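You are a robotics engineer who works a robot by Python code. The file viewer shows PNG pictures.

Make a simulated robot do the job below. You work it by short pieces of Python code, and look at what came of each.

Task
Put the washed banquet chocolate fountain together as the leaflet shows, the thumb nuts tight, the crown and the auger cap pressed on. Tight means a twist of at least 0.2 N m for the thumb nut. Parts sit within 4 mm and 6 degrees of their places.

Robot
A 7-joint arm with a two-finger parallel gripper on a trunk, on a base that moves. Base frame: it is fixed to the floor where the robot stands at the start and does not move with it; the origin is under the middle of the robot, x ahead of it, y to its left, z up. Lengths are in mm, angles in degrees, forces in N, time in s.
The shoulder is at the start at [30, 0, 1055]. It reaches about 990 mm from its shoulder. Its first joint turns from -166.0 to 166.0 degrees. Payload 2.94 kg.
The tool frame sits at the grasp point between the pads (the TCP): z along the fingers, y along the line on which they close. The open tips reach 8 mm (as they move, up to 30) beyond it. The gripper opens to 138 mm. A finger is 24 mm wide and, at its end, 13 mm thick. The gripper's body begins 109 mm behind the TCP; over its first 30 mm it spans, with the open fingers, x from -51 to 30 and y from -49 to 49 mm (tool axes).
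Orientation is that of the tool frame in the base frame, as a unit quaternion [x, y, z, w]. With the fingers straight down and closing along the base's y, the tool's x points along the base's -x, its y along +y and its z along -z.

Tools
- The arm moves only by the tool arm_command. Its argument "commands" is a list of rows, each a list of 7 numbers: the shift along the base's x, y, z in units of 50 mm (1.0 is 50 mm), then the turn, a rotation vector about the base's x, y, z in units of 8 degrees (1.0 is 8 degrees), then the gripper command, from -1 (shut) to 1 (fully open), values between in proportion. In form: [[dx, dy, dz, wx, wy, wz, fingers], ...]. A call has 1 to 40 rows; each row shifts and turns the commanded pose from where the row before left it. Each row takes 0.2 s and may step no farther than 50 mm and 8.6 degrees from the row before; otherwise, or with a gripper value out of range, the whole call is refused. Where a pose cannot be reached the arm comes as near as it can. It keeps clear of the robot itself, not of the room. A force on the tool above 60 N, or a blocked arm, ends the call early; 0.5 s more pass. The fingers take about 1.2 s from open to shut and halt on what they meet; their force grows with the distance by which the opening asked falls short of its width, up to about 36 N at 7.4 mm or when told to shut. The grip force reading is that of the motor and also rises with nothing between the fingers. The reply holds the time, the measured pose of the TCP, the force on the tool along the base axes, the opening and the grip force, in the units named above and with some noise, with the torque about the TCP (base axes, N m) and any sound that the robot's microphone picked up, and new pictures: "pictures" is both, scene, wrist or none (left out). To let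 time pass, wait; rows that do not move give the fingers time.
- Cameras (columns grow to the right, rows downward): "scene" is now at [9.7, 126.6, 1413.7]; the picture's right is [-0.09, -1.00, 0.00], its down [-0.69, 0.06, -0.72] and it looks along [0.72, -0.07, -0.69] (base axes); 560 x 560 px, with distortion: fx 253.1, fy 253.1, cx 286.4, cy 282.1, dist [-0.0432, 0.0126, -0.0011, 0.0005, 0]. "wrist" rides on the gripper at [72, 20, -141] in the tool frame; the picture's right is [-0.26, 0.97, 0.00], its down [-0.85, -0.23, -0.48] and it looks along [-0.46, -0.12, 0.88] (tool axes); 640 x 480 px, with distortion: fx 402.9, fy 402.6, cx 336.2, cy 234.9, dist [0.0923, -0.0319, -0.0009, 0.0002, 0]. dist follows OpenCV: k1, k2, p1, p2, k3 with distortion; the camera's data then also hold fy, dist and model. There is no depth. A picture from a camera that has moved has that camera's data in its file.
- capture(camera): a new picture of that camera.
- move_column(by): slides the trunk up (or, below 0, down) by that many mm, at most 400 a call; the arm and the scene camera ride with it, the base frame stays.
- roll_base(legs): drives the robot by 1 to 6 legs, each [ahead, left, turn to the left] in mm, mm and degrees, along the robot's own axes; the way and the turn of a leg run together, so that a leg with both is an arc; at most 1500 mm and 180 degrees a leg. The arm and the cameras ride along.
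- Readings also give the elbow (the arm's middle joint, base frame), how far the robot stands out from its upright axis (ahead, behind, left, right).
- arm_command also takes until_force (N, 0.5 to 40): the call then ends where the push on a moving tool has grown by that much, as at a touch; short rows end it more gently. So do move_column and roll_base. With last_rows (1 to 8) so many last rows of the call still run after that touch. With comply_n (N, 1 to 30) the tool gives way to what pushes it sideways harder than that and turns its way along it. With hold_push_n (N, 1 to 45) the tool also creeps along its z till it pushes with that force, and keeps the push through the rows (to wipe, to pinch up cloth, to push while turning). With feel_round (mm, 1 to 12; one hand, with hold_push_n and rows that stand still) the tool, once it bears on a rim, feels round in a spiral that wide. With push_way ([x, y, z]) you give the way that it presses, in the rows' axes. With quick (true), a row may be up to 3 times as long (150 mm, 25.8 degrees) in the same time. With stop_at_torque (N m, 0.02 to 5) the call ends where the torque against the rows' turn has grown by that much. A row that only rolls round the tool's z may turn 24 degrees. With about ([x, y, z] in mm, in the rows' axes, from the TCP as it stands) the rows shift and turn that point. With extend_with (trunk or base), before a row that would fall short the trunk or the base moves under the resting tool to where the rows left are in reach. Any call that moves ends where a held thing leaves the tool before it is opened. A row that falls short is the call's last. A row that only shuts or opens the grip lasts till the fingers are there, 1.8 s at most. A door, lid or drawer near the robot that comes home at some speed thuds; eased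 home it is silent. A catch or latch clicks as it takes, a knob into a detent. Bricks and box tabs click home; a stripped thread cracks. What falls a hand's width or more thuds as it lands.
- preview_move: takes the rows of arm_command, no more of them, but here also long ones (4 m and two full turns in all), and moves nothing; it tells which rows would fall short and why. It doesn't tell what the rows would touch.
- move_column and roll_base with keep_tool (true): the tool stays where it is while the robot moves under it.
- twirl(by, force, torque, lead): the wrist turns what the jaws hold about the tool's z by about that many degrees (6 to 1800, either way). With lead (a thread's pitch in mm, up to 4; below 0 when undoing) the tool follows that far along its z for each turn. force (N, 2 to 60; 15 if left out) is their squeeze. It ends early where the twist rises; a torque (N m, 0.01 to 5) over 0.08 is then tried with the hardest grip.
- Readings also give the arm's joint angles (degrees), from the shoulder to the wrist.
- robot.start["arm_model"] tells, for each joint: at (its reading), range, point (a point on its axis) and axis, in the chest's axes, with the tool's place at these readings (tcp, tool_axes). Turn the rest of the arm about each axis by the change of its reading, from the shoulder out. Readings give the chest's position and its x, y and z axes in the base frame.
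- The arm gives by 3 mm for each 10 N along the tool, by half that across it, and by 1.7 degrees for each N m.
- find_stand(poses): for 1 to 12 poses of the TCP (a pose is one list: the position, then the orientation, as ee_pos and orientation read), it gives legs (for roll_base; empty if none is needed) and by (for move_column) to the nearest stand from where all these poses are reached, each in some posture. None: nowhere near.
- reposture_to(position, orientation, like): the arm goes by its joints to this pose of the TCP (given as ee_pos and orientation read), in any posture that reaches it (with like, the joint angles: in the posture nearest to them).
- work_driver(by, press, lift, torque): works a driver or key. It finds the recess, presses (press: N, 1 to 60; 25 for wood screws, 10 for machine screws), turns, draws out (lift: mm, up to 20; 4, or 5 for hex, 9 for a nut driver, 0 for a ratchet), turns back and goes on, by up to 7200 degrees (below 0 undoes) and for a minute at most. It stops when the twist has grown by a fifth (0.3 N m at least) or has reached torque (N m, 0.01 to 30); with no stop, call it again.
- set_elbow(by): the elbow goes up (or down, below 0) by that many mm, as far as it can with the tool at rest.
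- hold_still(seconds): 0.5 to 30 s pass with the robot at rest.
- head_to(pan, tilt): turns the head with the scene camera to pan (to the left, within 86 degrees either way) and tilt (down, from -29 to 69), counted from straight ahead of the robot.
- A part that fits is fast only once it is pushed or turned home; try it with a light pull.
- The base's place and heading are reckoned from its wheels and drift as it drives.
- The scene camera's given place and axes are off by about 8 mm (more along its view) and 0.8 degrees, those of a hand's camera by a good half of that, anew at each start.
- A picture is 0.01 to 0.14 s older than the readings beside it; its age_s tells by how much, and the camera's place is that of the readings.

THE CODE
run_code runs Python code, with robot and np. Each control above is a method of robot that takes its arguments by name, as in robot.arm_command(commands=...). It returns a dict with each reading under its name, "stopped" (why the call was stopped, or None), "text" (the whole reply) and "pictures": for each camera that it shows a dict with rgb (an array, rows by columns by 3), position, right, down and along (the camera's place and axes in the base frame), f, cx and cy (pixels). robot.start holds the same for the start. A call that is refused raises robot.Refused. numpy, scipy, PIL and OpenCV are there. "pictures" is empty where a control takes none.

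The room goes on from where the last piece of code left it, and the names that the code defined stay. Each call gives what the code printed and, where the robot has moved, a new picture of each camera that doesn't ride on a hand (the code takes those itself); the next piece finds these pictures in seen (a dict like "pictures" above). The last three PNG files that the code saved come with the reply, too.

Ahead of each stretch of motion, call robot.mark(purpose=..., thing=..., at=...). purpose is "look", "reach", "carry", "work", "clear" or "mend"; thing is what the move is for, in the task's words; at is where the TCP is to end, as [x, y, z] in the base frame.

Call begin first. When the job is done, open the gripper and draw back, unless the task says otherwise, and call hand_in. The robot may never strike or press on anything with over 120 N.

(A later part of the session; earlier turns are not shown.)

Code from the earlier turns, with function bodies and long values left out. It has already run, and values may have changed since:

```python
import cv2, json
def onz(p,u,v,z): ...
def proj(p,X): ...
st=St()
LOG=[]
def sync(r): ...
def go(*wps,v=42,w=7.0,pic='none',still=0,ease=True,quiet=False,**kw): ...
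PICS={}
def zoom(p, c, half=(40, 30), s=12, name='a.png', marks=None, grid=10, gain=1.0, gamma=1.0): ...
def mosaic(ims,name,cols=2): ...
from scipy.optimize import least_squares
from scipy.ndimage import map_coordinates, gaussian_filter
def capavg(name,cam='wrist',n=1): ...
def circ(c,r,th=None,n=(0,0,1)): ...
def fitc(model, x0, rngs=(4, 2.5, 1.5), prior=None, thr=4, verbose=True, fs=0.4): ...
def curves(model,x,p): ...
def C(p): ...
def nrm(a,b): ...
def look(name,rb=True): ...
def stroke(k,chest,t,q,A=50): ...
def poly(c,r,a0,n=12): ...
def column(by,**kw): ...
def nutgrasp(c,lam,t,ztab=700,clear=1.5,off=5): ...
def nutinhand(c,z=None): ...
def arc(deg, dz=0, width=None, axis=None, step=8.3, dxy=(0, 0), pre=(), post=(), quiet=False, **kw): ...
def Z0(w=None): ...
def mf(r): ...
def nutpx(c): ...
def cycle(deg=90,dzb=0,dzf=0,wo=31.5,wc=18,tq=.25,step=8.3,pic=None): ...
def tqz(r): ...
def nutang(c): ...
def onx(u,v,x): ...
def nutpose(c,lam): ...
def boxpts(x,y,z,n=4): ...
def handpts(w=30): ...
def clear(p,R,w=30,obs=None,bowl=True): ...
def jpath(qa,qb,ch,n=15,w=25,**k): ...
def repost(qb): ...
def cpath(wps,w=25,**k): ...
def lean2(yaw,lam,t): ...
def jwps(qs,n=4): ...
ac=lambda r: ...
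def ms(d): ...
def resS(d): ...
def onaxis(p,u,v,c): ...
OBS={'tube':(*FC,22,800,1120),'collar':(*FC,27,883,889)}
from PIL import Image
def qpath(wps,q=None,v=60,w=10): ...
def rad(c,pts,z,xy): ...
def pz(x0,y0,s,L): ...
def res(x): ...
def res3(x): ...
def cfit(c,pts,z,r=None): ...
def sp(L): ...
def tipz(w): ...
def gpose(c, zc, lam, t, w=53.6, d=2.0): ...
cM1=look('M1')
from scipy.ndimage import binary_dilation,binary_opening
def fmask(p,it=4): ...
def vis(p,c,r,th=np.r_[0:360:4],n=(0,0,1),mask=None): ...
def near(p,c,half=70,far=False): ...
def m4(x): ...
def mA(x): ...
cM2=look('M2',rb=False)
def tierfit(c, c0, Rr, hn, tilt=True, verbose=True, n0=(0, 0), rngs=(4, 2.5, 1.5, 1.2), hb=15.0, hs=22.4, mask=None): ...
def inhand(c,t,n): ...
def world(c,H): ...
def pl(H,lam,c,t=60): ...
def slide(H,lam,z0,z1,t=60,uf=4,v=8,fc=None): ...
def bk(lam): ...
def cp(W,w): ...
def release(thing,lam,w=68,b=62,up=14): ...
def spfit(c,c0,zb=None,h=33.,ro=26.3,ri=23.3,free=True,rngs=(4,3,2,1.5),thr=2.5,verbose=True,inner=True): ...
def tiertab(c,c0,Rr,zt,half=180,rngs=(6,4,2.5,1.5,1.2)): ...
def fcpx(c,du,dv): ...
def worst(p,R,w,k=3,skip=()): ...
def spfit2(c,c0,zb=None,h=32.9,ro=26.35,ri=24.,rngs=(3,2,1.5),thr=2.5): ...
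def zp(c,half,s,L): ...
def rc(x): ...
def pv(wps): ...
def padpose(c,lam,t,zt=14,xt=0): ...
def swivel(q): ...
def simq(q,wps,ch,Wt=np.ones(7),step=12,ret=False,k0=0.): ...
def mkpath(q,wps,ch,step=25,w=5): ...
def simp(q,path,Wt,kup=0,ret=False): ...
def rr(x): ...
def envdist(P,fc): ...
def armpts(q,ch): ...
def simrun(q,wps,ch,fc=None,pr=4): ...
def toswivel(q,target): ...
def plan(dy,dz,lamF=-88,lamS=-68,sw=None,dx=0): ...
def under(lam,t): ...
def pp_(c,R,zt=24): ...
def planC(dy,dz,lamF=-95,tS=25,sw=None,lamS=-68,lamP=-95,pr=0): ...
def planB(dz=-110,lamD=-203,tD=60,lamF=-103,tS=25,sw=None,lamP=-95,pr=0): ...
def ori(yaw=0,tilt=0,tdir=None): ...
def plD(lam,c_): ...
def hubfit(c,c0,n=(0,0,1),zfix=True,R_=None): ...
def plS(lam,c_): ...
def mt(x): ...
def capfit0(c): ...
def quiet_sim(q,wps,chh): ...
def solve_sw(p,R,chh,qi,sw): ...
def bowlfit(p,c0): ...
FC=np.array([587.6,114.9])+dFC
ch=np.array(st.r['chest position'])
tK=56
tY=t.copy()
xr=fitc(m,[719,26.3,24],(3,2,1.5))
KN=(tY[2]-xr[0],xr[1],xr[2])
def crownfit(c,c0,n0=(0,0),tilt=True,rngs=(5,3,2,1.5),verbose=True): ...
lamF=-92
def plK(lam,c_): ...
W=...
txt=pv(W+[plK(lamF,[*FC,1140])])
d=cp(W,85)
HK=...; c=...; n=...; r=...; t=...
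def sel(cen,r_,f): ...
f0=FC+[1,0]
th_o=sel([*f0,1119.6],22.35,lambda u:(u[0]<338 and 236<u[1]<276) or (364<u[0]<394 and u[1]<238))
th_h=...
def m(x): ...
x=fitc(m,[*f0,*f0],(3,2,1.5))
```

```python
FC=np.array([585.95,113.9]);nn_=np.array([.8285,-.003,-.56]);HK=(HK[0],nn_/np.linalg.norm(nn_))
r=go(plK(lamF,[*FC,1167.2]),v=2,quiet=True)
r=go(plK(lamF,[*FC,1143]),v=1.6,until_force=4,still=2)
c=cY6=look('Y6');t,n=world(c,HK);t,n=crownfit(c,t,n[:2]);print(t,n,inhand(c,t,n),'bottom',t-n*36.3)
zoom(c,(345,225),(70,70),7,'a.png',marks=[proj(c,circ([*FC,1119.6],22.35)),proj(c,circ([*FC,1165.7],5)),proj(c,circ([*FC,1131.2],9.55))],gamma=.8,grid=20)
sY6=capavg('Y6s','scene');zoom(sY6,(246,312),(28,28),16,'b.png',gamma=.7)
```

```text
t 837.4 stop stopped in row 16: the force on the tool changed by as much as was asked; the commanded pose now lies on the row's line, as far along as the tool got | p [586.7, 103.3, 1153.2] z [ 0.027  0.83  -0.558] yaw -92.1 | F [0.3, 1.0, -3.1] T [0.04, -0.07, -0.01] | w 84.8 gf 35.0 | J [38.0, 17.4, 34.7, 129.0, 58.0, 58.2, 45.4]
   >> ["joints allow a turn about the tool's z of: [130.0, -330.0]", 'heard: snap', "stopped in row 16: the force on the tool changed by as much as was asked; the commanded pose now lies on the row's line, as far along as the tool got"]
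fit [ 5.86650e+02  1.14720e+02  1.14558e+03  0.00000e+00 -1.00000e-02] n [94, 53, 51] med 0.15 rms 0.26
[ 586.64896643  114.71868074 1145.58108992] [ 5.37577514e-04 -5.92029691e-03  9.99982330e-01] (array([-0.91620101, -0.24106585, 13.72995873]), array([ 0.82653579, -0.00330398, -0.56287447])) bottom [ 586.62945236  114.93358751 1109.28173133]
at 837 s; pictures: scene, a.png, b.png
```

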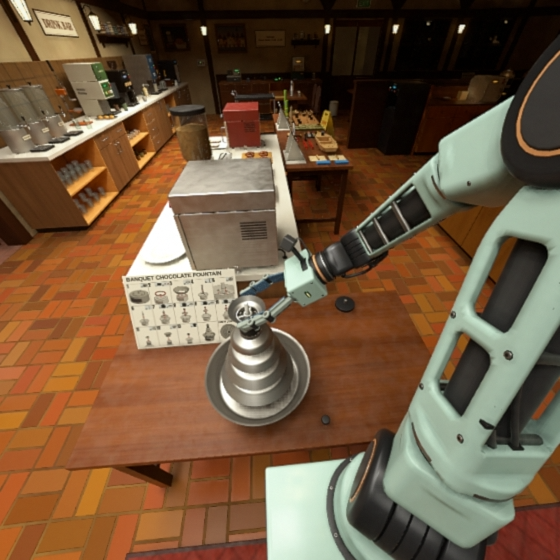

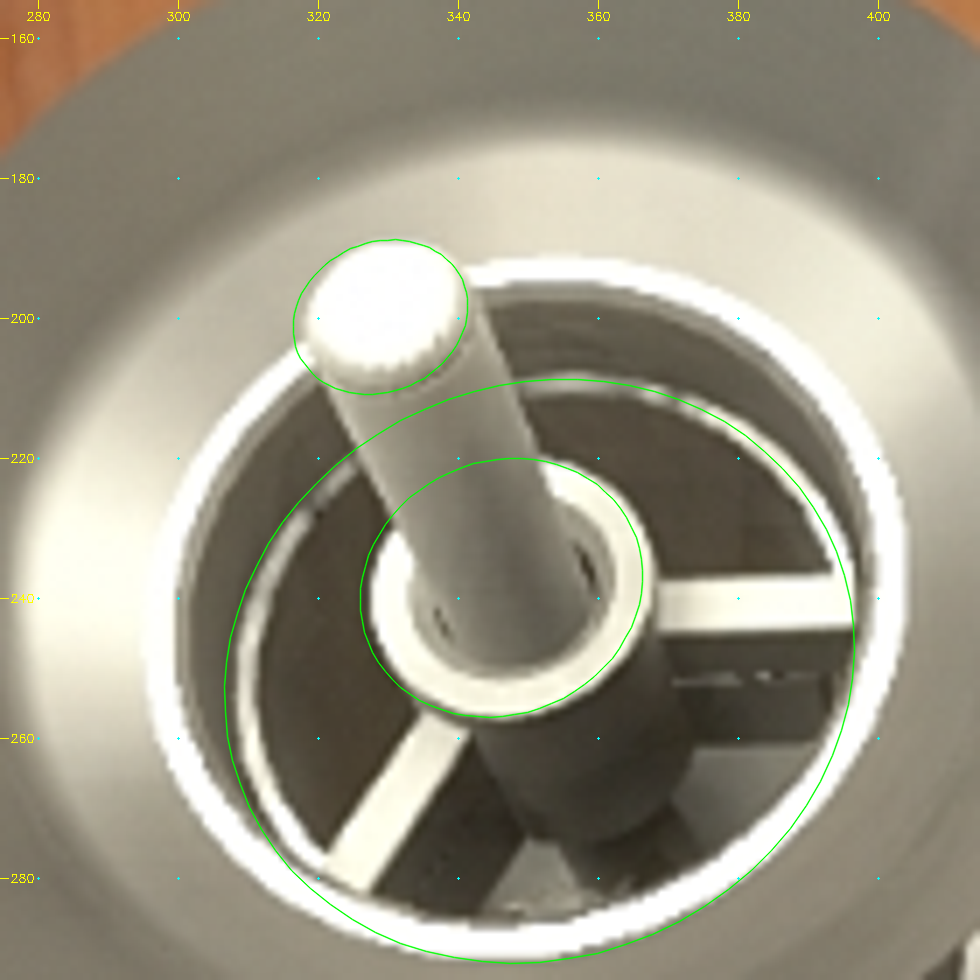

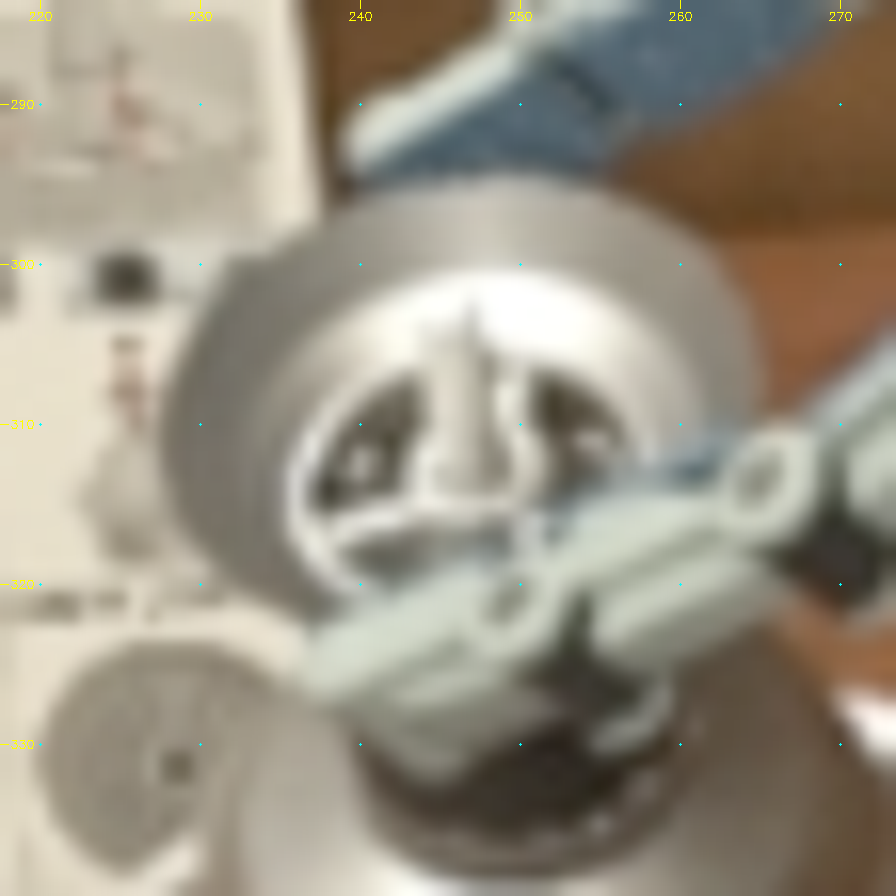

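```python
robot.mark(purpose='work',thing='crown',at=[float(v) for v in st.p])
z0_=st.p[2]
r=go((st.p+[0,0,-6],st.R),v=1.0,ease=False,until_force=13)
r=robot.hold_still(seconds=.5);LOG.append(r);sync(r);print('rest',r['ee_pos'],r['contact_force'],mf(r))
c=cY7=look('Y7',rb=False);t,n=world(c,HK);t,n=crownfit(c,t,n[:2]);print(t,n,inhand(c,t,n))
```

```text
t 839.2 stop stopped in row 6: the force on the tool changed by as much as was asked; the commanded pose now lies on the row's line, as far along as the tool got | p [586.7, 103.2, 1153.2] z [ 0.026  0.832 -0.554] yaw -92.0 | F [0.2, -0.3, -0.4] T [0.05, 0.0, 0.06] | w 84.8 gf 35.6 | J [38.0, 17.7, 34.7, 129.0, 58.2, 58.3, 45.1]
   >> ["joints allow a turn about the tool's z of: [130.0, -330.0]", "stopped in row 6: the force on the tool changed by as much as was asked; the commanded pose now lies on the row's line, as far along as the tool got"]
rest [586.7, 103.3, 1153.2] [-0.1, 2.9, 0.0] [0.28 1.28 0.02]
fit [ 5.86650e+02  1.14730e+02  1.14555e+03  0.00000e+00 -1.00000e-02] n [92, 53, 51] med 0.13 rms 0.24
[ 586.65194288  114.72912142 1145.55298736] [ 0.00143568 -0.00589846  0.99998157] (array([-0.91114641, -0.22185149, 13.73162236]), array([ 0.82622059, -0.00232424, -0.56334194]))
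at 840 s; pictures: scene
```

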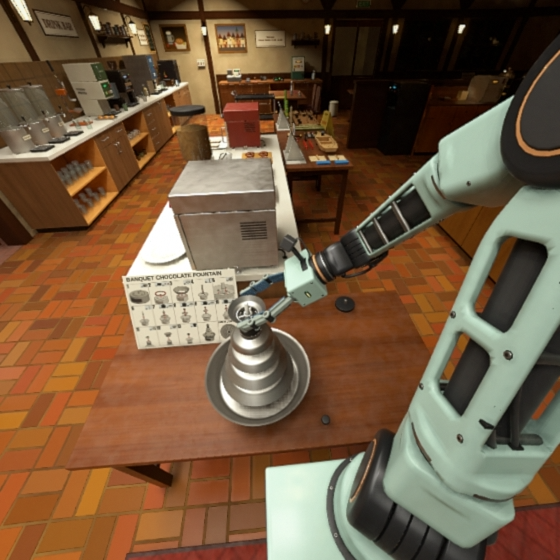

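```python
r=go((st.p+[0,0,3.5],st.R),v=.5,ease=False,until_force=3.2)
c=cY8=look('Y8',rb=False);t,n=world(c,HK);t,n=crownfit(c,t,n[:2]);print(t,n)
a=zoom(cY7,(345,225),(60,60),5,None,gamma=.8,grid=20);b=zoom(cY8,(345,225),(60,60),5,None,gamma=.8,grid=20);mosaic([a,b],'a.png')
```

```text
t 841.3 stop stopped in row 6: the force on the tool changed by as much as was asked; the commanded pose now lies on the row's line, as far along as the tool got | p [586.7, 103.3, 1153.3] z [ 0.025  0.827 -0.561] yaw -92.0 | F [0.6, 2.7, -0.3] T [-0.02, -0.03, -0.01] | w 84.8 gf 35.3 | J [37.8, 17.3, 34.6, 129.0, 58.0, 58.1, 45.5]
   >> ["joints allow a turn about the tool's z of: [130.0, -330.0]", "stopped in row 6: the force on the tool changed by as much as was asked; the commanded pose now lies on the row's line, as far along as the tool got"]
fit [ 586.75  114.45 1145.37    0.     -0.  ] n [92, 53, 51] med 0.18 rms 0.28
[ 586.74701003  114.44576449 1145.36935617] [ 0.00139182 -0.00449629  0.99998892]
at 841 s; pictures: scene, a.png
```

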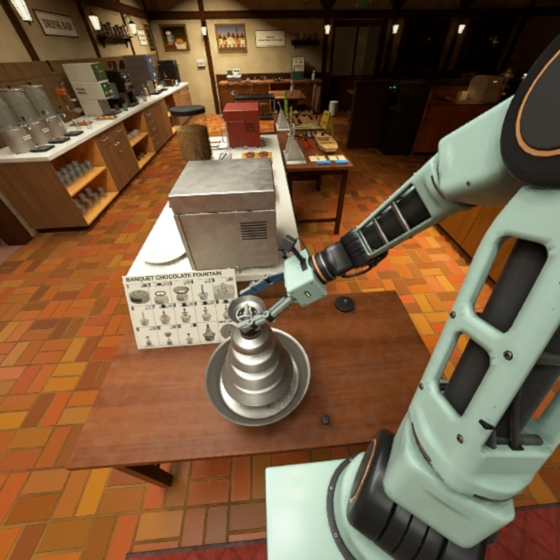

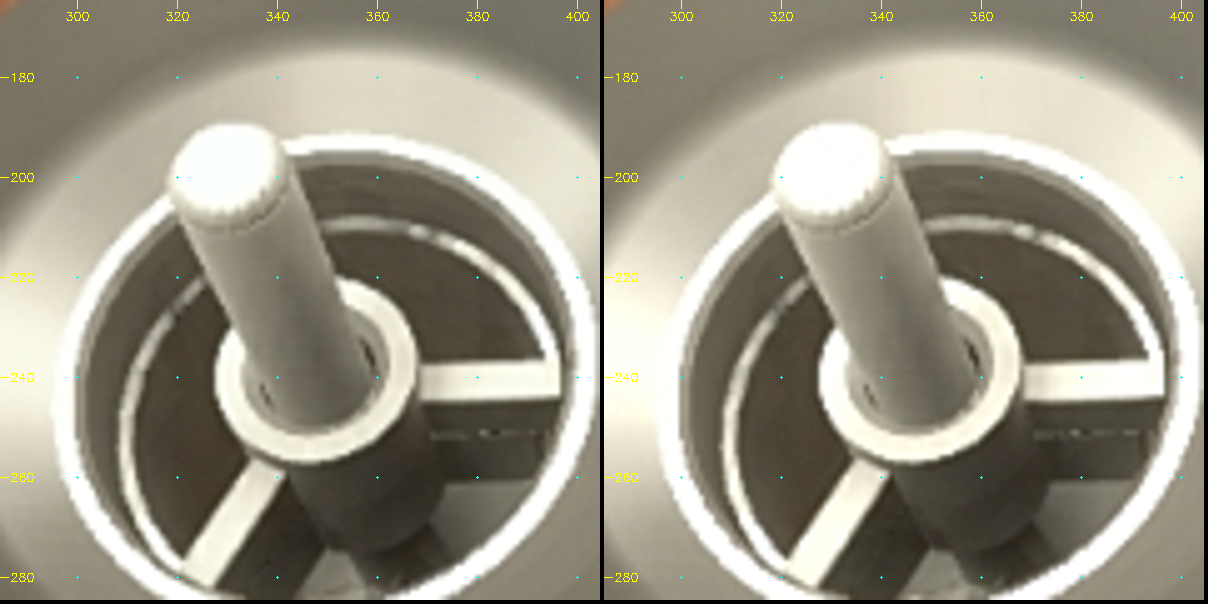

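```python
def capsil(cc,xy,prof):
    # silhouette (convex pieces) of a turned profile
    out=[]
    for seg in prof:
        P=np.concatenate([proj(cc,circ([xy[0],xy[1],z_],r_)) for r_,z_ in seg]).astype(np.float32);h=cv2.convexHull(P)[:,0];out.append(np.r_[h,h[:1]])
    return out
def sd_sil(cc,xy,prof,pts):
    S_=capsil(cc,xy,prof);return np.array([max(cv2.pointPolygonTest(h[:-1].reshape(-1,1,2).astype(np.float32),(float(u),float(v)),True) for h in S_) for u,v in pts])
def prof_(x):
    rh,zt,zb,rs,fr=x;return [[(rh-fr,zt),(rh-fr*.3,zt-fr*.3),(rh,zt-fr),(rh,zb+fr*.5),(rh-fr*.5,zb)],[(rs,zb),(rs,700)]]
ptsM1=pz(111,248,12,[(132,385),(150,300),(215,205),(300,135),(420,103),(500,118),(590,175),(640,235),(648,290),(690,350),(735,400),(742,450),(715,520),(650,580),(570,608),(500,590),(400,570),(340,575),(260,550),(180,495),(142,440)])
s=least_squares(lambda x:np.r_[sd_sil(cM1,x[:2],prof_(x[2:]),ptsM1),(x[6]-3)*.3],[467.5,-85,13,730,717,9.5,3],diff_step=1e-3*np.array([.2,1,5,.1,.1,5,10]),loss='soft_l1');print(s.x.round(1),np.std(s.fun).round(2))
CAPX=s.x
a=zoom(cM1,(146,278),(35,30),8,None,gamma=.6,marks=capsil(cM1,s.x[:2],prof_(s.x[2:])));b=zoom(cM2,(95,268),(40,30),8,None,gamma=.6,marks=capsil(cM2,s.x[:2],prof_(s.x[2:])));mosaic([a,b],'a.png')
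CP=s.x[:2]+(FC-np.array([587.7,114.9]))
OBS['crownF']=(*FC,43.5,1128,1146)
lamC=-100;tC=55
gC_,RgC=gpose(CP,716,lamC,tC,26,3)
pu=st.p+bk(lamF)*75+[0,0,42]
W=[(padpose([510,-110,980],lamC,tC)+(50,)),(gC_+bk(lamC)*14+[0,0,52],RgC,46)]
d=cp([(st.p+[0,0,25],st.R),(pu,st.R)]+W+[(gC_,RgC)],100);print(sorted(d.items(),key=lambda z:z[1])[:5]);print(worst(gC_,RgC,46,skip=('cap',)))
simrun(st.r['joint angles'],[(pu,st.R)]+W+[(gC_,RgC)],ch,pr=0);print(pv([(pu,st.R)]+W+[(gC_,RgC)]))
```

```text
[466.5 -85.8  13.7 727.2 716.4   8.9   2.8] 0.12
[('crownF', 6), ('tube', 34), ('cap', 35), ('sp', 39), ('rod', 43)]
[('bowl', 47), ('t1b', 151), ('t1', 177)]
 min fountain 158 head 223 err 1.3 end [ 63.  83.  11. 111.  40.  38.  -1.] [ 15. 457.]
every row is in reach
at 841 s; pictures: scene, a.png
```

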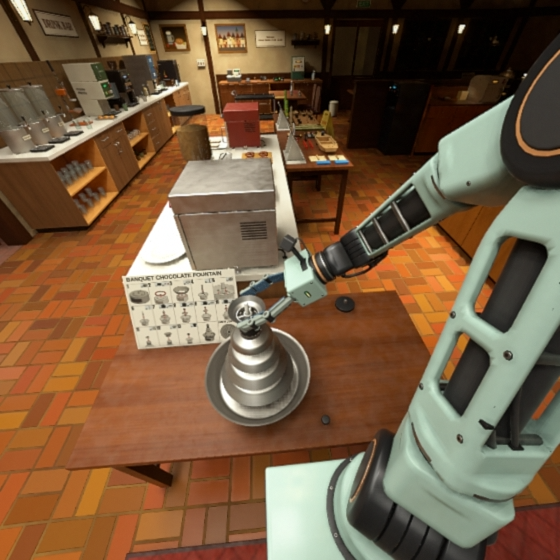

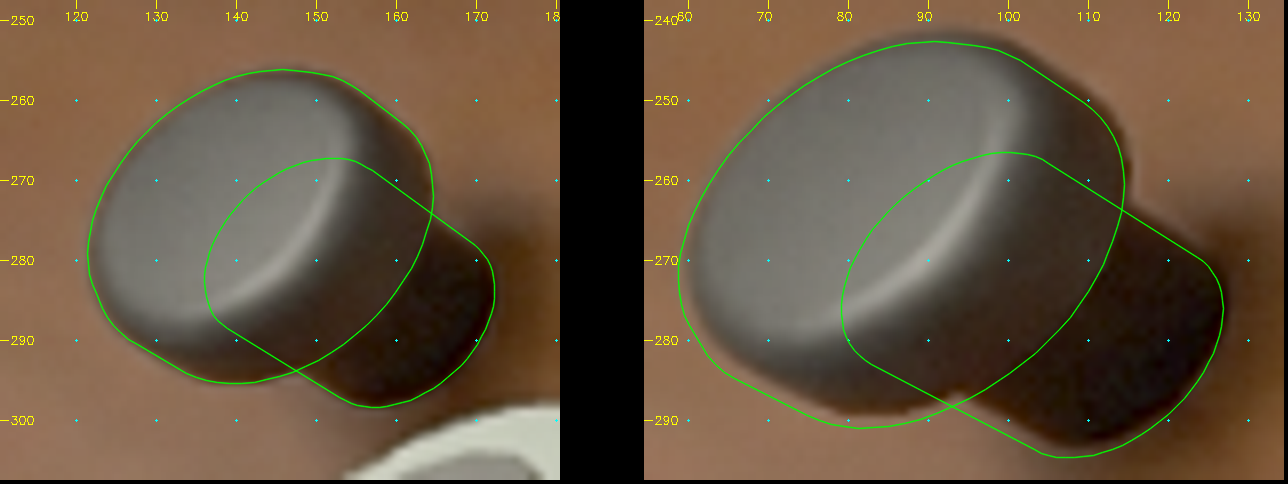

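```python
gC_,RgC=gpose(CP,712.5,lamC,tC,27,3)
robot.mark(purpose='clear',thing='crown',at=[float(v) for v in pu])
p0_=st.p.copy()
go((p0_,st.R,101),quiet=True)
r=go((p0_+bk(lamF)*8+[0,0,26],st.R,102),(pu,st.R,100),v=24,still=1)
cY9=look('Y9');Image.fromarray(PICS['Y9']['rgb']).save('c.png')
robot.mark(purpose='reach',thing='auger cap',at=[float(v) for v in gC_])
W=[(padpose([510,-110,980],lamC,tC)+(56,)),(gC_+bk(lamC)*14+[0,0,52],RgC,46)]
r=go(*W,still=2)
c=cZ1=look('Z1')
zoom(c,proj(c,[*CP,715])[0],(40,40),12,'a.png',gamma=.6,marks=capsil(c,CP,prof_(CAPX[2:])))
```

```text
t 843.5 stop None | p [583.4, 28.1, 1196.1] z [ 0.026  0.828 -0.56 ] yaw -92.0 | F [0.3, -0.2, -0.3] T [0.03, -0.03, -0.04] | w 100.3 gf 0.0 | J [44.7, 12.7, 29.0, 124.4, 50.6, 72.2, 47.3]
   >> ["joints allow a turn about the tool's z of: [120.0, -330.0]"]
t 846.6 stop None | p [461.3, -115.0, 791.0] z [ 0.142  0.808 -0.572] yaw -100.1 | F [0.4, -0.7, 0.3] T [0.04, 0.01, -0.01] | w 46.5 gf 0.1 | J [62.6, 74.7, 9.9, 116.4, 39.7, 40.6, 0.9]
   >> ['mean force: [-0.22, 0.23, -0.2]', "joints allow a turn about the tool's z of: [190.0, -260.0]"]
at 847 s; pictures: scene, c.png, a.png
```

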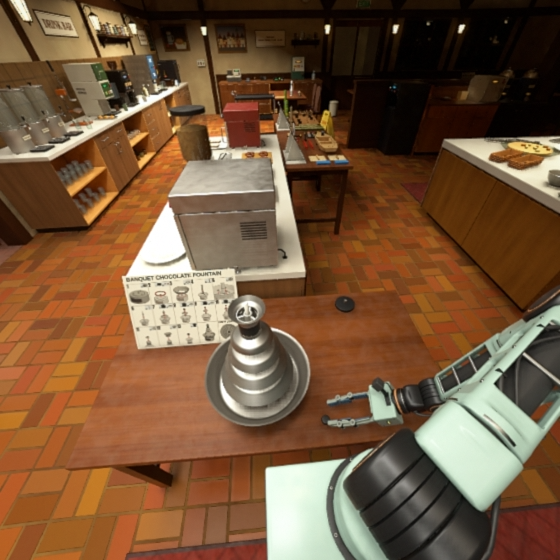

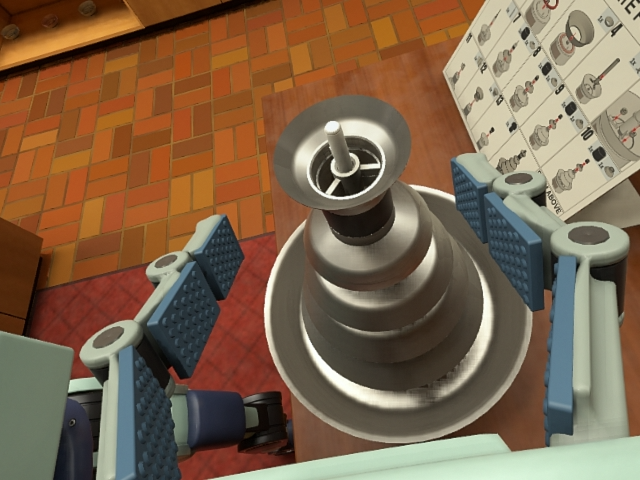

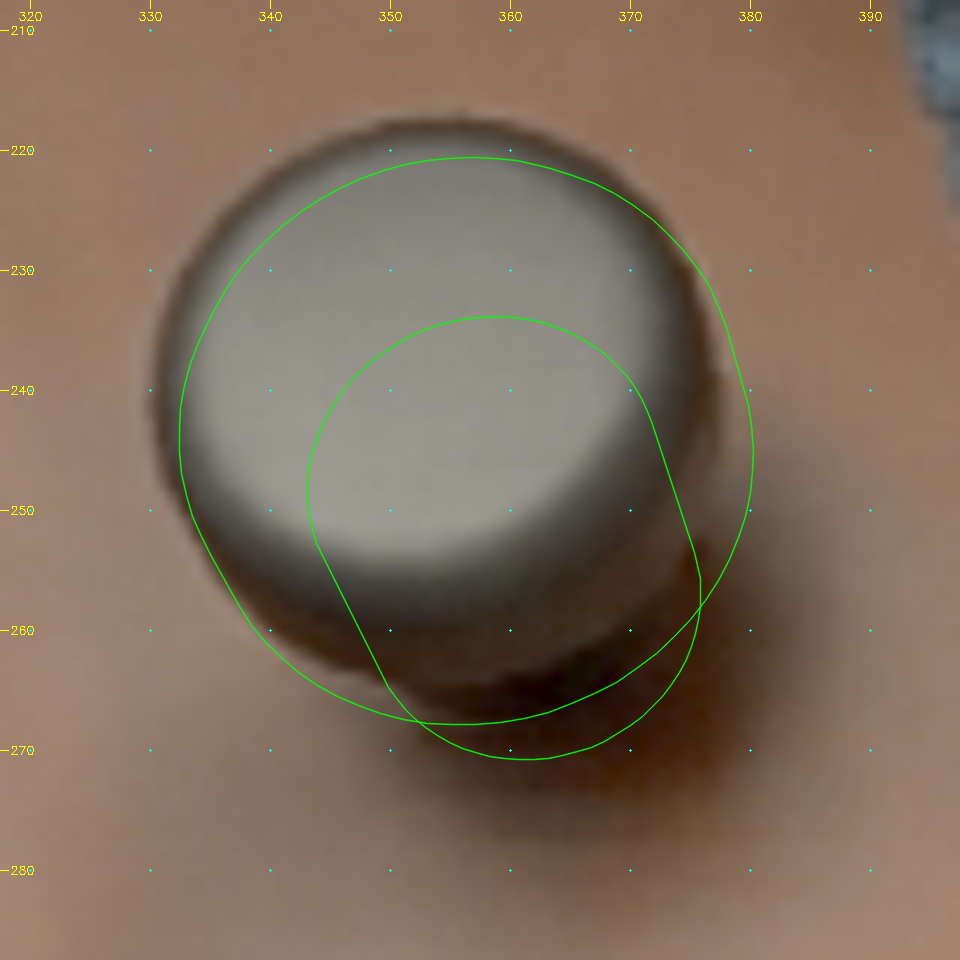

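```python
cc=proj(c,[*CP,715])[0]
ptsZ=zp(cc,(40,40),12,[(150,390),(170,290),(240,195),(340,135),(445,116),(550,140),(640,200),(700,290),(722,400),(716,460),(170,500),(220,590),(290,652),(360,678),(450,680),(560,660),(650,605),(430,715),(480,720)][:17])
s=least_squares(lambda x:sd_sil(c,x,prof_(CAPX[2:])[:1],ptsZ),CP+[-1.5,2],diff_step=[2e-4,1e-3],loss='soft_l1');print(s.x.round(1),np.std(s.fun).round(2))
CP=s.x;zoom(c,cc,(40,40),12,'b.png',gamma=.6,marks=capsil(c,CP,prof_(CAPX[2:])))
gC_,RgC=gpose(CP,712.5,lamC,tC,27,3.5)
robot.mark(purpose='reach',thing='auger cap',at=[float(v) for v in gC_])
r=go((gC_+bk(lamC)*2+[0,0,20],RgC,43),(gC_,RgC,40),v=15,quiet=True)
cZ2=look('Z2',rb=False)
r=go((gC_,RgC,'shut'),still=2)
c=cZ3=look('Z3',rb=False)
a=zoom(cZ2,(342,228),(50,50),6,None,gamma=.6,marks=capsil(cZ2,CP,prof_(CAPX[2:])));b=zoom(c,(342,228),(50,50),6,None,gamma=.6);mosaic([a,b],'a.png')
```

```text
[464.1 -84.2] 0.27
t 849.9 stop None | p [461.5, -98.0, 738.4] z [ 0.139  0.807 -0.575] yaw -99.9 | F [-0.6, 0.4, 0.1] T [0.0, -0.01, -0.03] | w 27.5 gf 35.8 | J [62.0, 83.2, 10.5, 111.2, 40.6, 37.2, -1.1]
   >> ['mean force: [0.07, 0.07, 0.04]', "joints allow a turn about the tool's z of: [190.0, -250.0]"]
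at 850 s; pictures: scene, b.png, a.png
```

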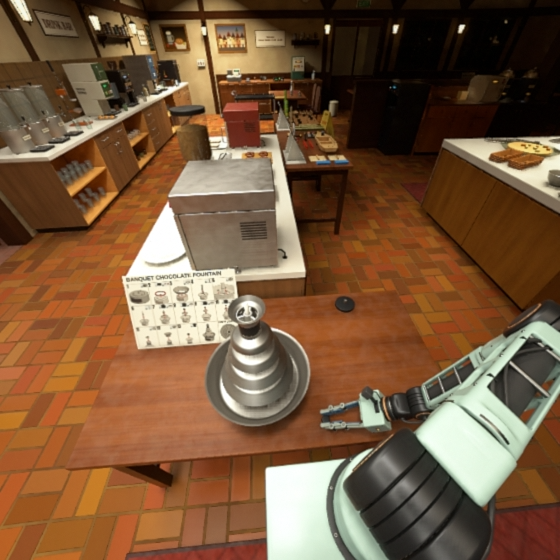

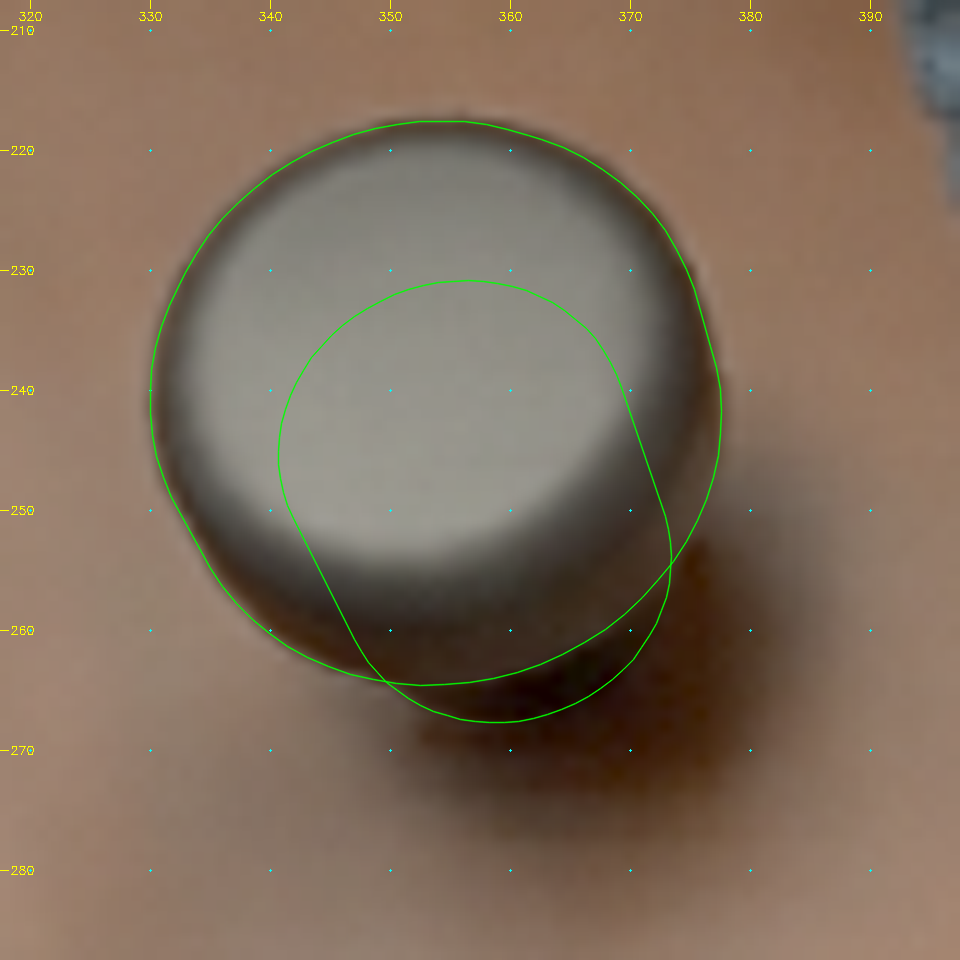

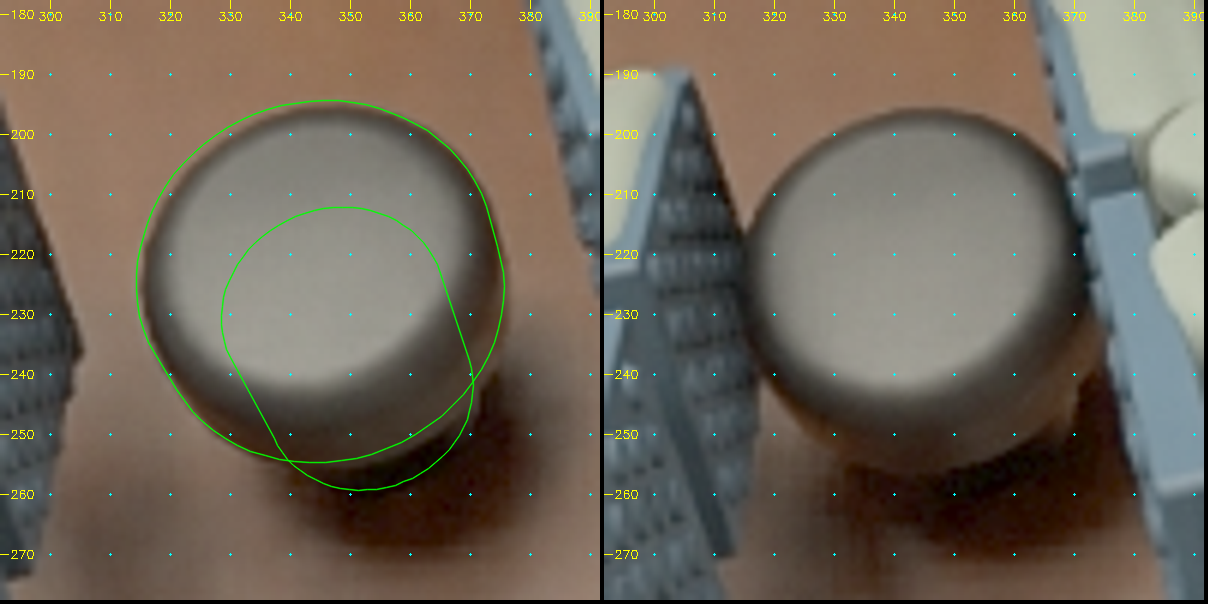

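```python
ptsZ=zp((342,228),(50,50),6,[(a_-604,b_) for a_,b_ in[(752,228),(775,185),(830,135),(880,113),(925,107),(975,117),(1030,145),(1062,175),(760,360),(790,410),(830,447),(880,469),(920,473),(980,460),(1040,422),(1085,370)]])
s=least_squares(lambda x:sd_sil(c,x,prof_(CAPX[2:])[:1],ptsZ),CP,diff_step=[2e-4,1e-3],loss='soft_l1');print(s.x.round(1),np.std(s.fun).round(2))
HC=inhand(c,np.array([*s.x,700.]),np.array([0,0,1.]));print(HC)
lamF=-92
def plC(lam,c_): return pl(HC,lam,c_,tC)
W=[plC(lamC,[CP[0],CP[1]-6,760]),plC(lamC,[500,-105,960]),plC(lamF,[578,60,1188]),plC(lamF,[*FC,1192]),plC(lamF,[*FC,1184])]
OBS.pop('cap',None);d=cp(W,27);print(sorted(d.items(),key=lambda z:z[1])[:5])
simrun(st.r['joint angles'],W,ch,pr=0);txt=pv(W+[plC(lamF,[*FC,1145])]);print(txt)
if 'every row' in txt and min(d.values())>15:
    robot.mark(purpose='carry',thing='auger cap',at=[float(v) for v in plC(lamF,[*FC,1152])[0]])
    r=go(*W,v=32,w=6,still=3)
    c=cZ4=look('Z4');t,n=world(c,HC);print(t,n)
    pr_=[[(r_,z_-700+t[2]) for r_,z_ in seg] for seg in prof_(CAPX[2:])]
    zoom(c,(355,255),(65,70),7,'a.png',gamma=.7,grid=20,marks=capsil(c,t,pr_)+[proj(c,circ([*FC,1165.7],5)),proj(c,circ([*FC,1131.2],9.55))])
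    sZ=capavg('Z4s','scene');zoom(sZ,(246,302),(28,28),16,'b.png',gamma=.7)
```

```text
[463.7 -84.8] 0.35
(array([-24.25477662,   0.11861872,  33.51033538]), array([ 0.81620422, -0.00454248, -0.57774565]))
[('rod', 31), ('crownF', 37), ('bowl', 48), ('tube', 70), ('sp', 74)]
 min fountain 179 head 181 err 1.3 end [ 39.   7.  35. 125.  56.  68.  55.] [  4. 388.]
every row is in reach
t 854.8 stop None | p [585.7, 100.3, 1223.2] z [ 0.026  0.816 -0.577] yaw -92.1 | F [-0.5, -0.9, 0.2] T [0.01, 0.01, -0.03] | w 27.5 gf 35.8 | J [37.8, 6.7, 32.8, 124.9, 56.5, 68.5, 55.4]
   >> ['mean force: [0.05, 0.38, -0.24]', "joints allow a turn about the tool's z of: [110.0, -230.0]"]
[ 585.55363165  113.09166195 1184.46092286] [1.76849762e-03 9.04851744e-05 9.99998432e-01]
at 855 s; pictures: scene, a.png, b.png
```

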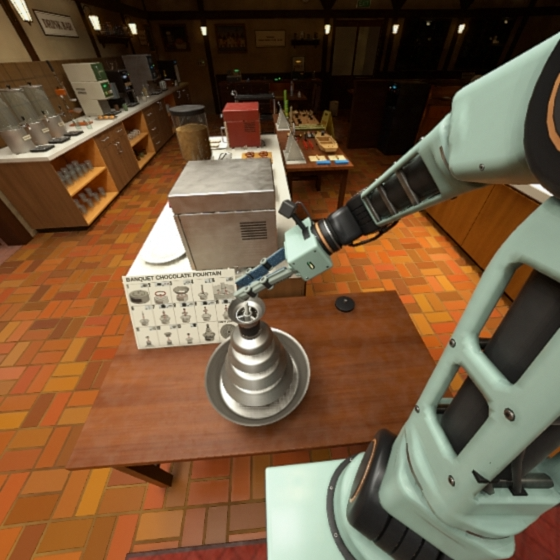

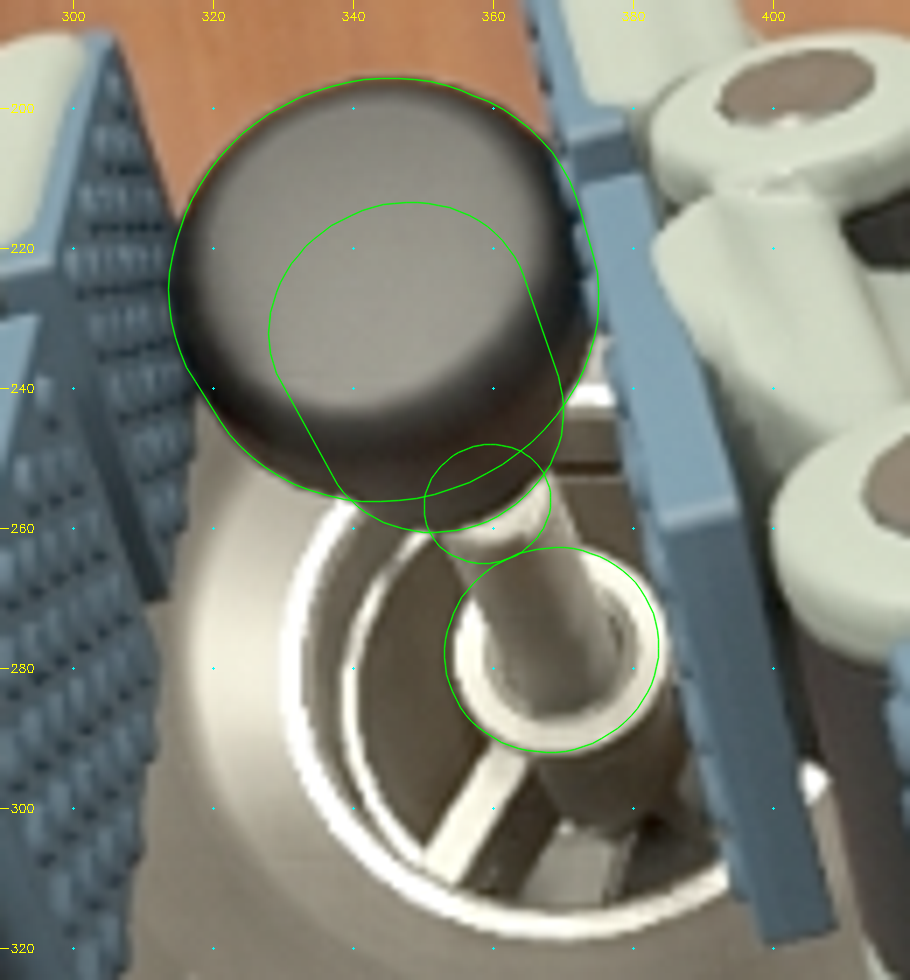

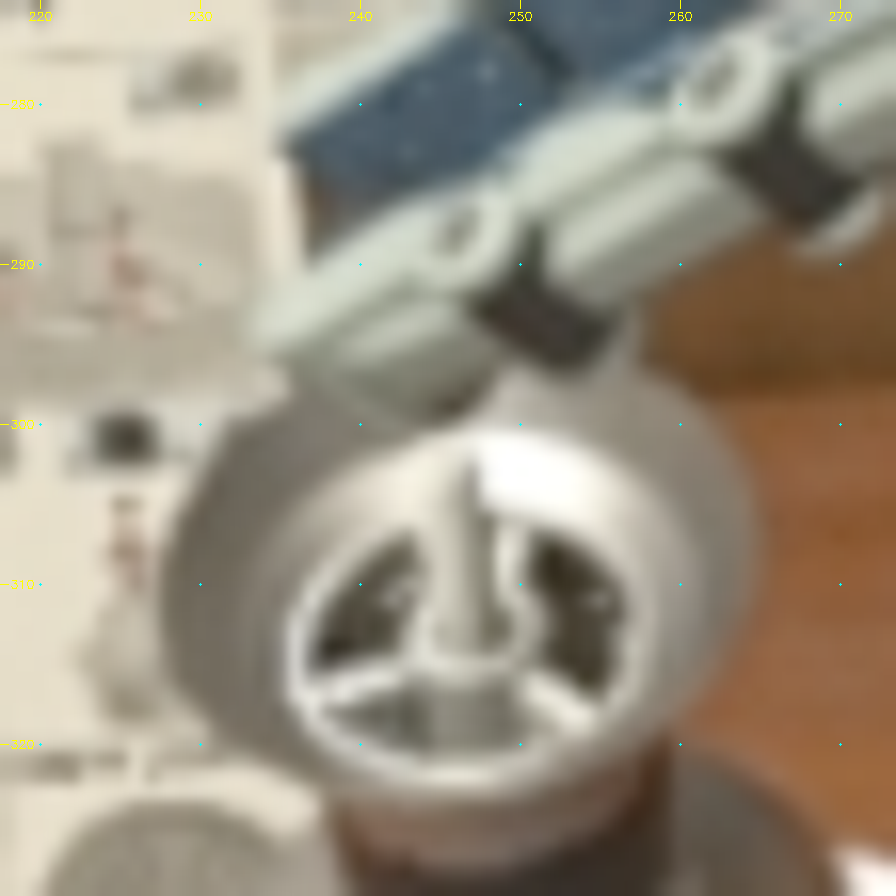

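```python
u=proj(c,[*FC,1165.7])[0];rod=onz(c,u[0]+1.0,u[1]-.3,1165.7)[:2];print(rod)
r=go(plC(lamF,[*rod,1178]),plC(lamF,[*rod,1169]),v=5,quiet=True)
r=go(plC(lamF,[*rod,1143]),v=1.6,until_force=5,still=2)
c=cZ5=look('Z5');t,n=world(c,HC);print(t,n)
pr_=[[(r_,z_-700+t[2]) for r_,z_ in seg] for seg in prof_(CAPX[2:])]
zoom(c,(350,240),(65,70),7,'a.png',gamma=.7,grid=20,marks=capsil(c,t,pr_)+[proj(c,circ([*rod,1131.2],9.55))])
```

```text
[586.51970956 113.92345685]
t 859.3 stop stopped in row 12: the force on the tool changed by as much as was asked; the commanded pose now lies on the row's line, as far along as the tool got | p [586.2, 101.9, 1194.7] z [ 0.026  0.816 -0.577] yaw -92.1 | F [0.2, 0.1, 0.9] T [0.03, 0.03, 0.01] | w 27.5 gf 35.9 | J [36.7, 10.5, 32.6, 126.7, 56.8, 64.2, 51.7]
   >> ["joints allow a turn about the tool's z of: [120.0, -330.0]", "stopped in row 12: the force on the tool changed by as much as was asked; the commanded pose now lies on the row's line, as far along as the tool got"]
[ 586.59695866  114.93029784 1155.97664726] [0.00379998 0.00113381 0.99999214]
at 859 s; pictures: scene, a.png
```

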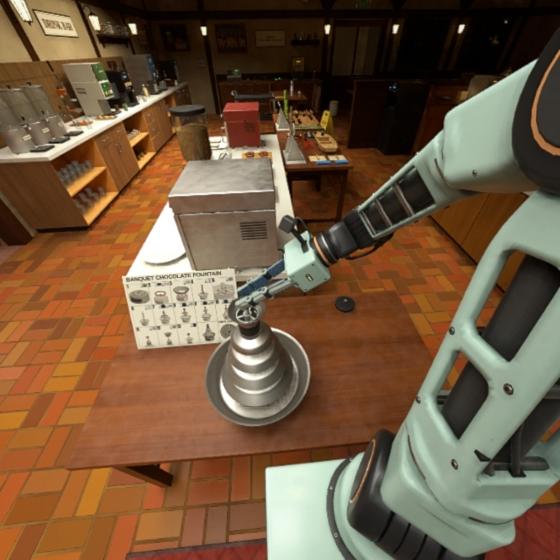

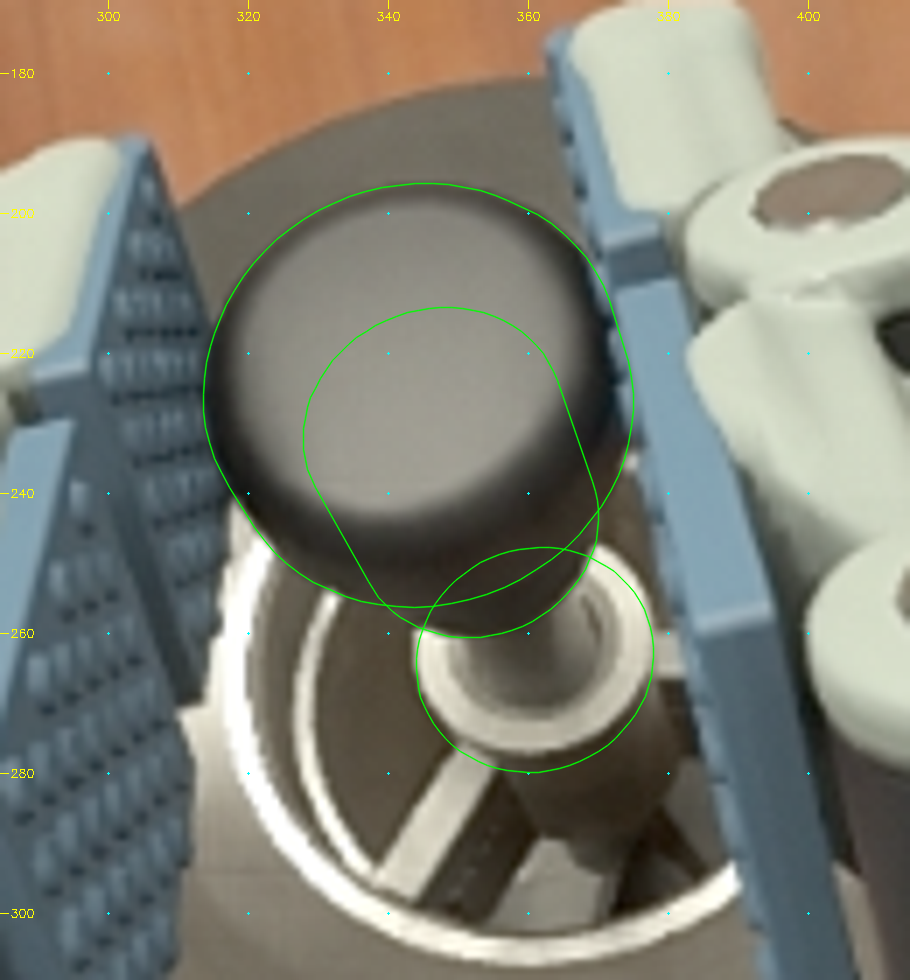

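```python
robot.mark(purpose='work',thing='auger cap',at=[float(v) for v in st.p-[0,0,3]])
r=go((st.p+[0,.4,-11],st.R),v=1.1,ease=False,until_force=18)
c=cZ6=look('Z6');t,n=world(c,HC);print(t,n)
pr_=[[(r_,z_-700+t[2]) for r_,z_ in seg] for seg in prof_(CAPX[2:])]
zoom(c,(350,240),(65,70),7,'a.png',gamma=.7,grid=20,marks=capsil(c,t,pr_)+[proj(c,circ([*t[:2],1131.2],9.55))])
```

```text
t 861.7 stop stopped in row 9: the force on the tool changed by as much as was asked; the commanded pose now lies on the row's line, as far along as the tool got | p [585.4, 101.4, 1193.6] z [ 0.024  0.818 -0.575] yaw -92.1 | F [0.0, 0.6, 4.0] T [0.1, 0.11, -0.01] | w 27.5 gf 35.8 | J [36.6, 11.0, 32.5, 126.8, 57.1, 64.1, 51.4]
   >> ["joints allow a turn about the tool's z of: [120.0, -330.0]", 'heard: snap', "stopped in row 9: the force on the tool changed by as much as was asked; the commanded pose now lies on the row's line, as far along as the tool got"]
[ 585.90942505  114.77839263 1154.71731288] [ 0.0024719  -0.00485616  0.99998515]
at 862 s; pictures: scene, a.png
```

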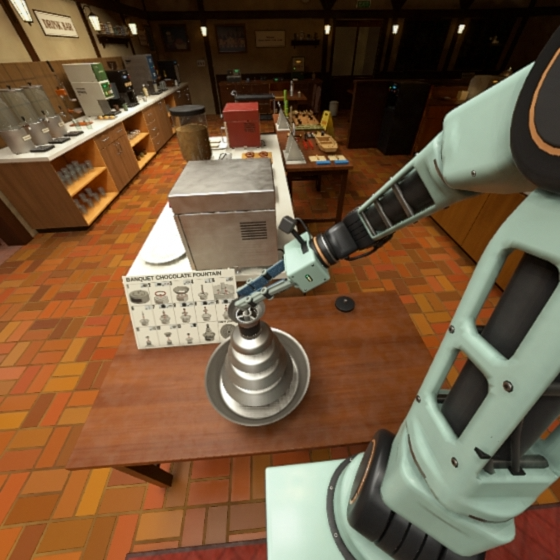

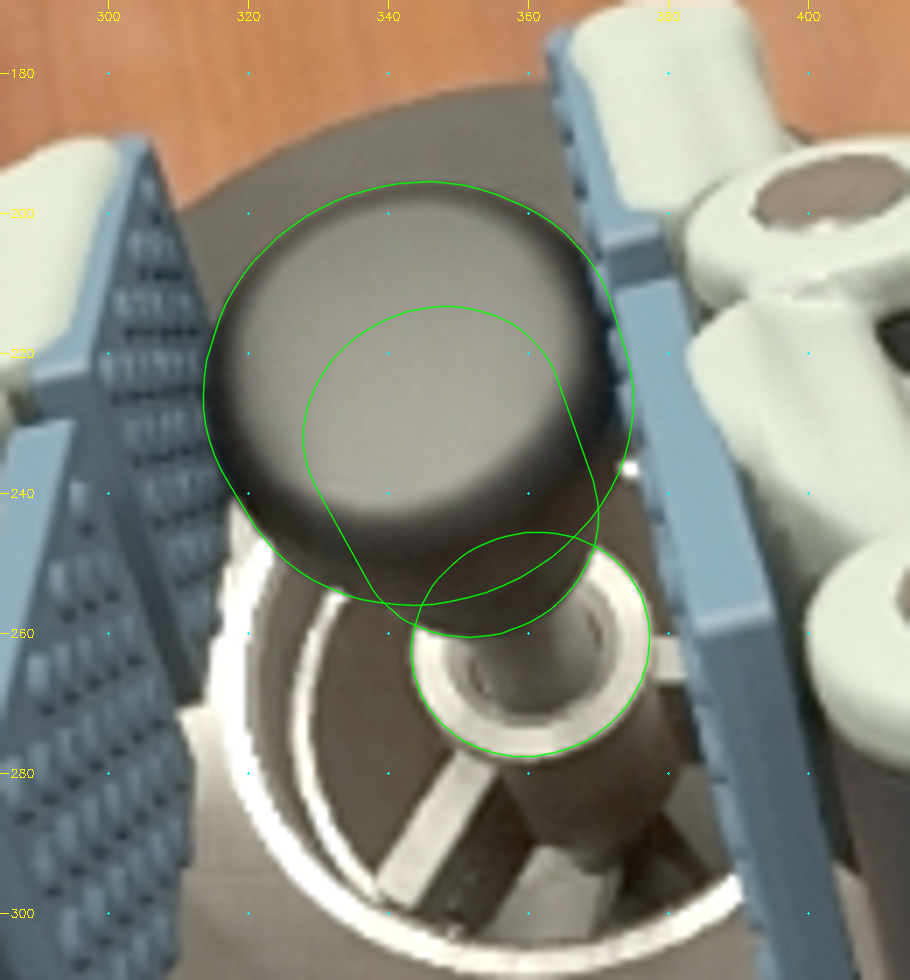

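```python
pz0=st.p.copy()
r=go((st.p+[0,0,2.9],st.R),v=.6,ease=False,until_force=7,still=2);print(mf(r))
c=cZ7=look('Z7',rb=False);print(world(c,HC)[0])
a=zoom(cZ6,(360,283),(38,34),8,None,gamma=.6,grid=10);b=zoom(cZ7,(360,283),(38,34),8,None,gamma=.6,grid=10);mosaic([a,b],'a.png')
def shift(A,B,box):
    x0,y0,x1,y1=box;ga_=gaussian_filter(A['rgb'].astype(float).mean(2),.7);gb_=gaussian_filter(B['rgb'].astype(float).mean(2),.7);Y,X=np.mgrid[y0:y1,x0:x1]
    f=lambda s_:(map_coordinates(gb_,[Y+s_[1],X+s_[0]],order=3)*s_[2]+s_[3]-ga_[y0:y1,x0:x1]).ravel()
    return least_squares(f,[0.01,0.01,1,0],loss='soft_l1',f_scale=5).x[:2].round(2)
print('crown ring',shift(cZ6,cZ7,(316,280,345,308)),'fin/hub',shift(cZ6,cZ7,(340,268,358,290)),'flight',shift(cZ6,cZ7,(357,294,380,302)))
```

```text
t 863.2 stop None | p [585.7, 102.4, 1195.6] z [ 0.025  0.814 -0.58 ] yaw -92.0 | F [-0.6, -0.5, -1.0] T [0.06, 0.15, 0.0] | w 27.5 gf 35.6 | J [36.5, 10.1, 32.6, 126.8, 56.9, 64.3, 51.9]
   >> ['mean force: [-0.17, -0.02, -1.03]', "joints allow a turn about the tool's z of: [120.0, -340.0]"]
[-0.17 -0.02 -1.03]
[ 585.94919775  115.77448039 1156.59981536]
crown ring [1.72 0.85] fin/hub [1.43 1.12] flight [-0.3   2.24]
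at 863 s; pictures: scene, a.png
```

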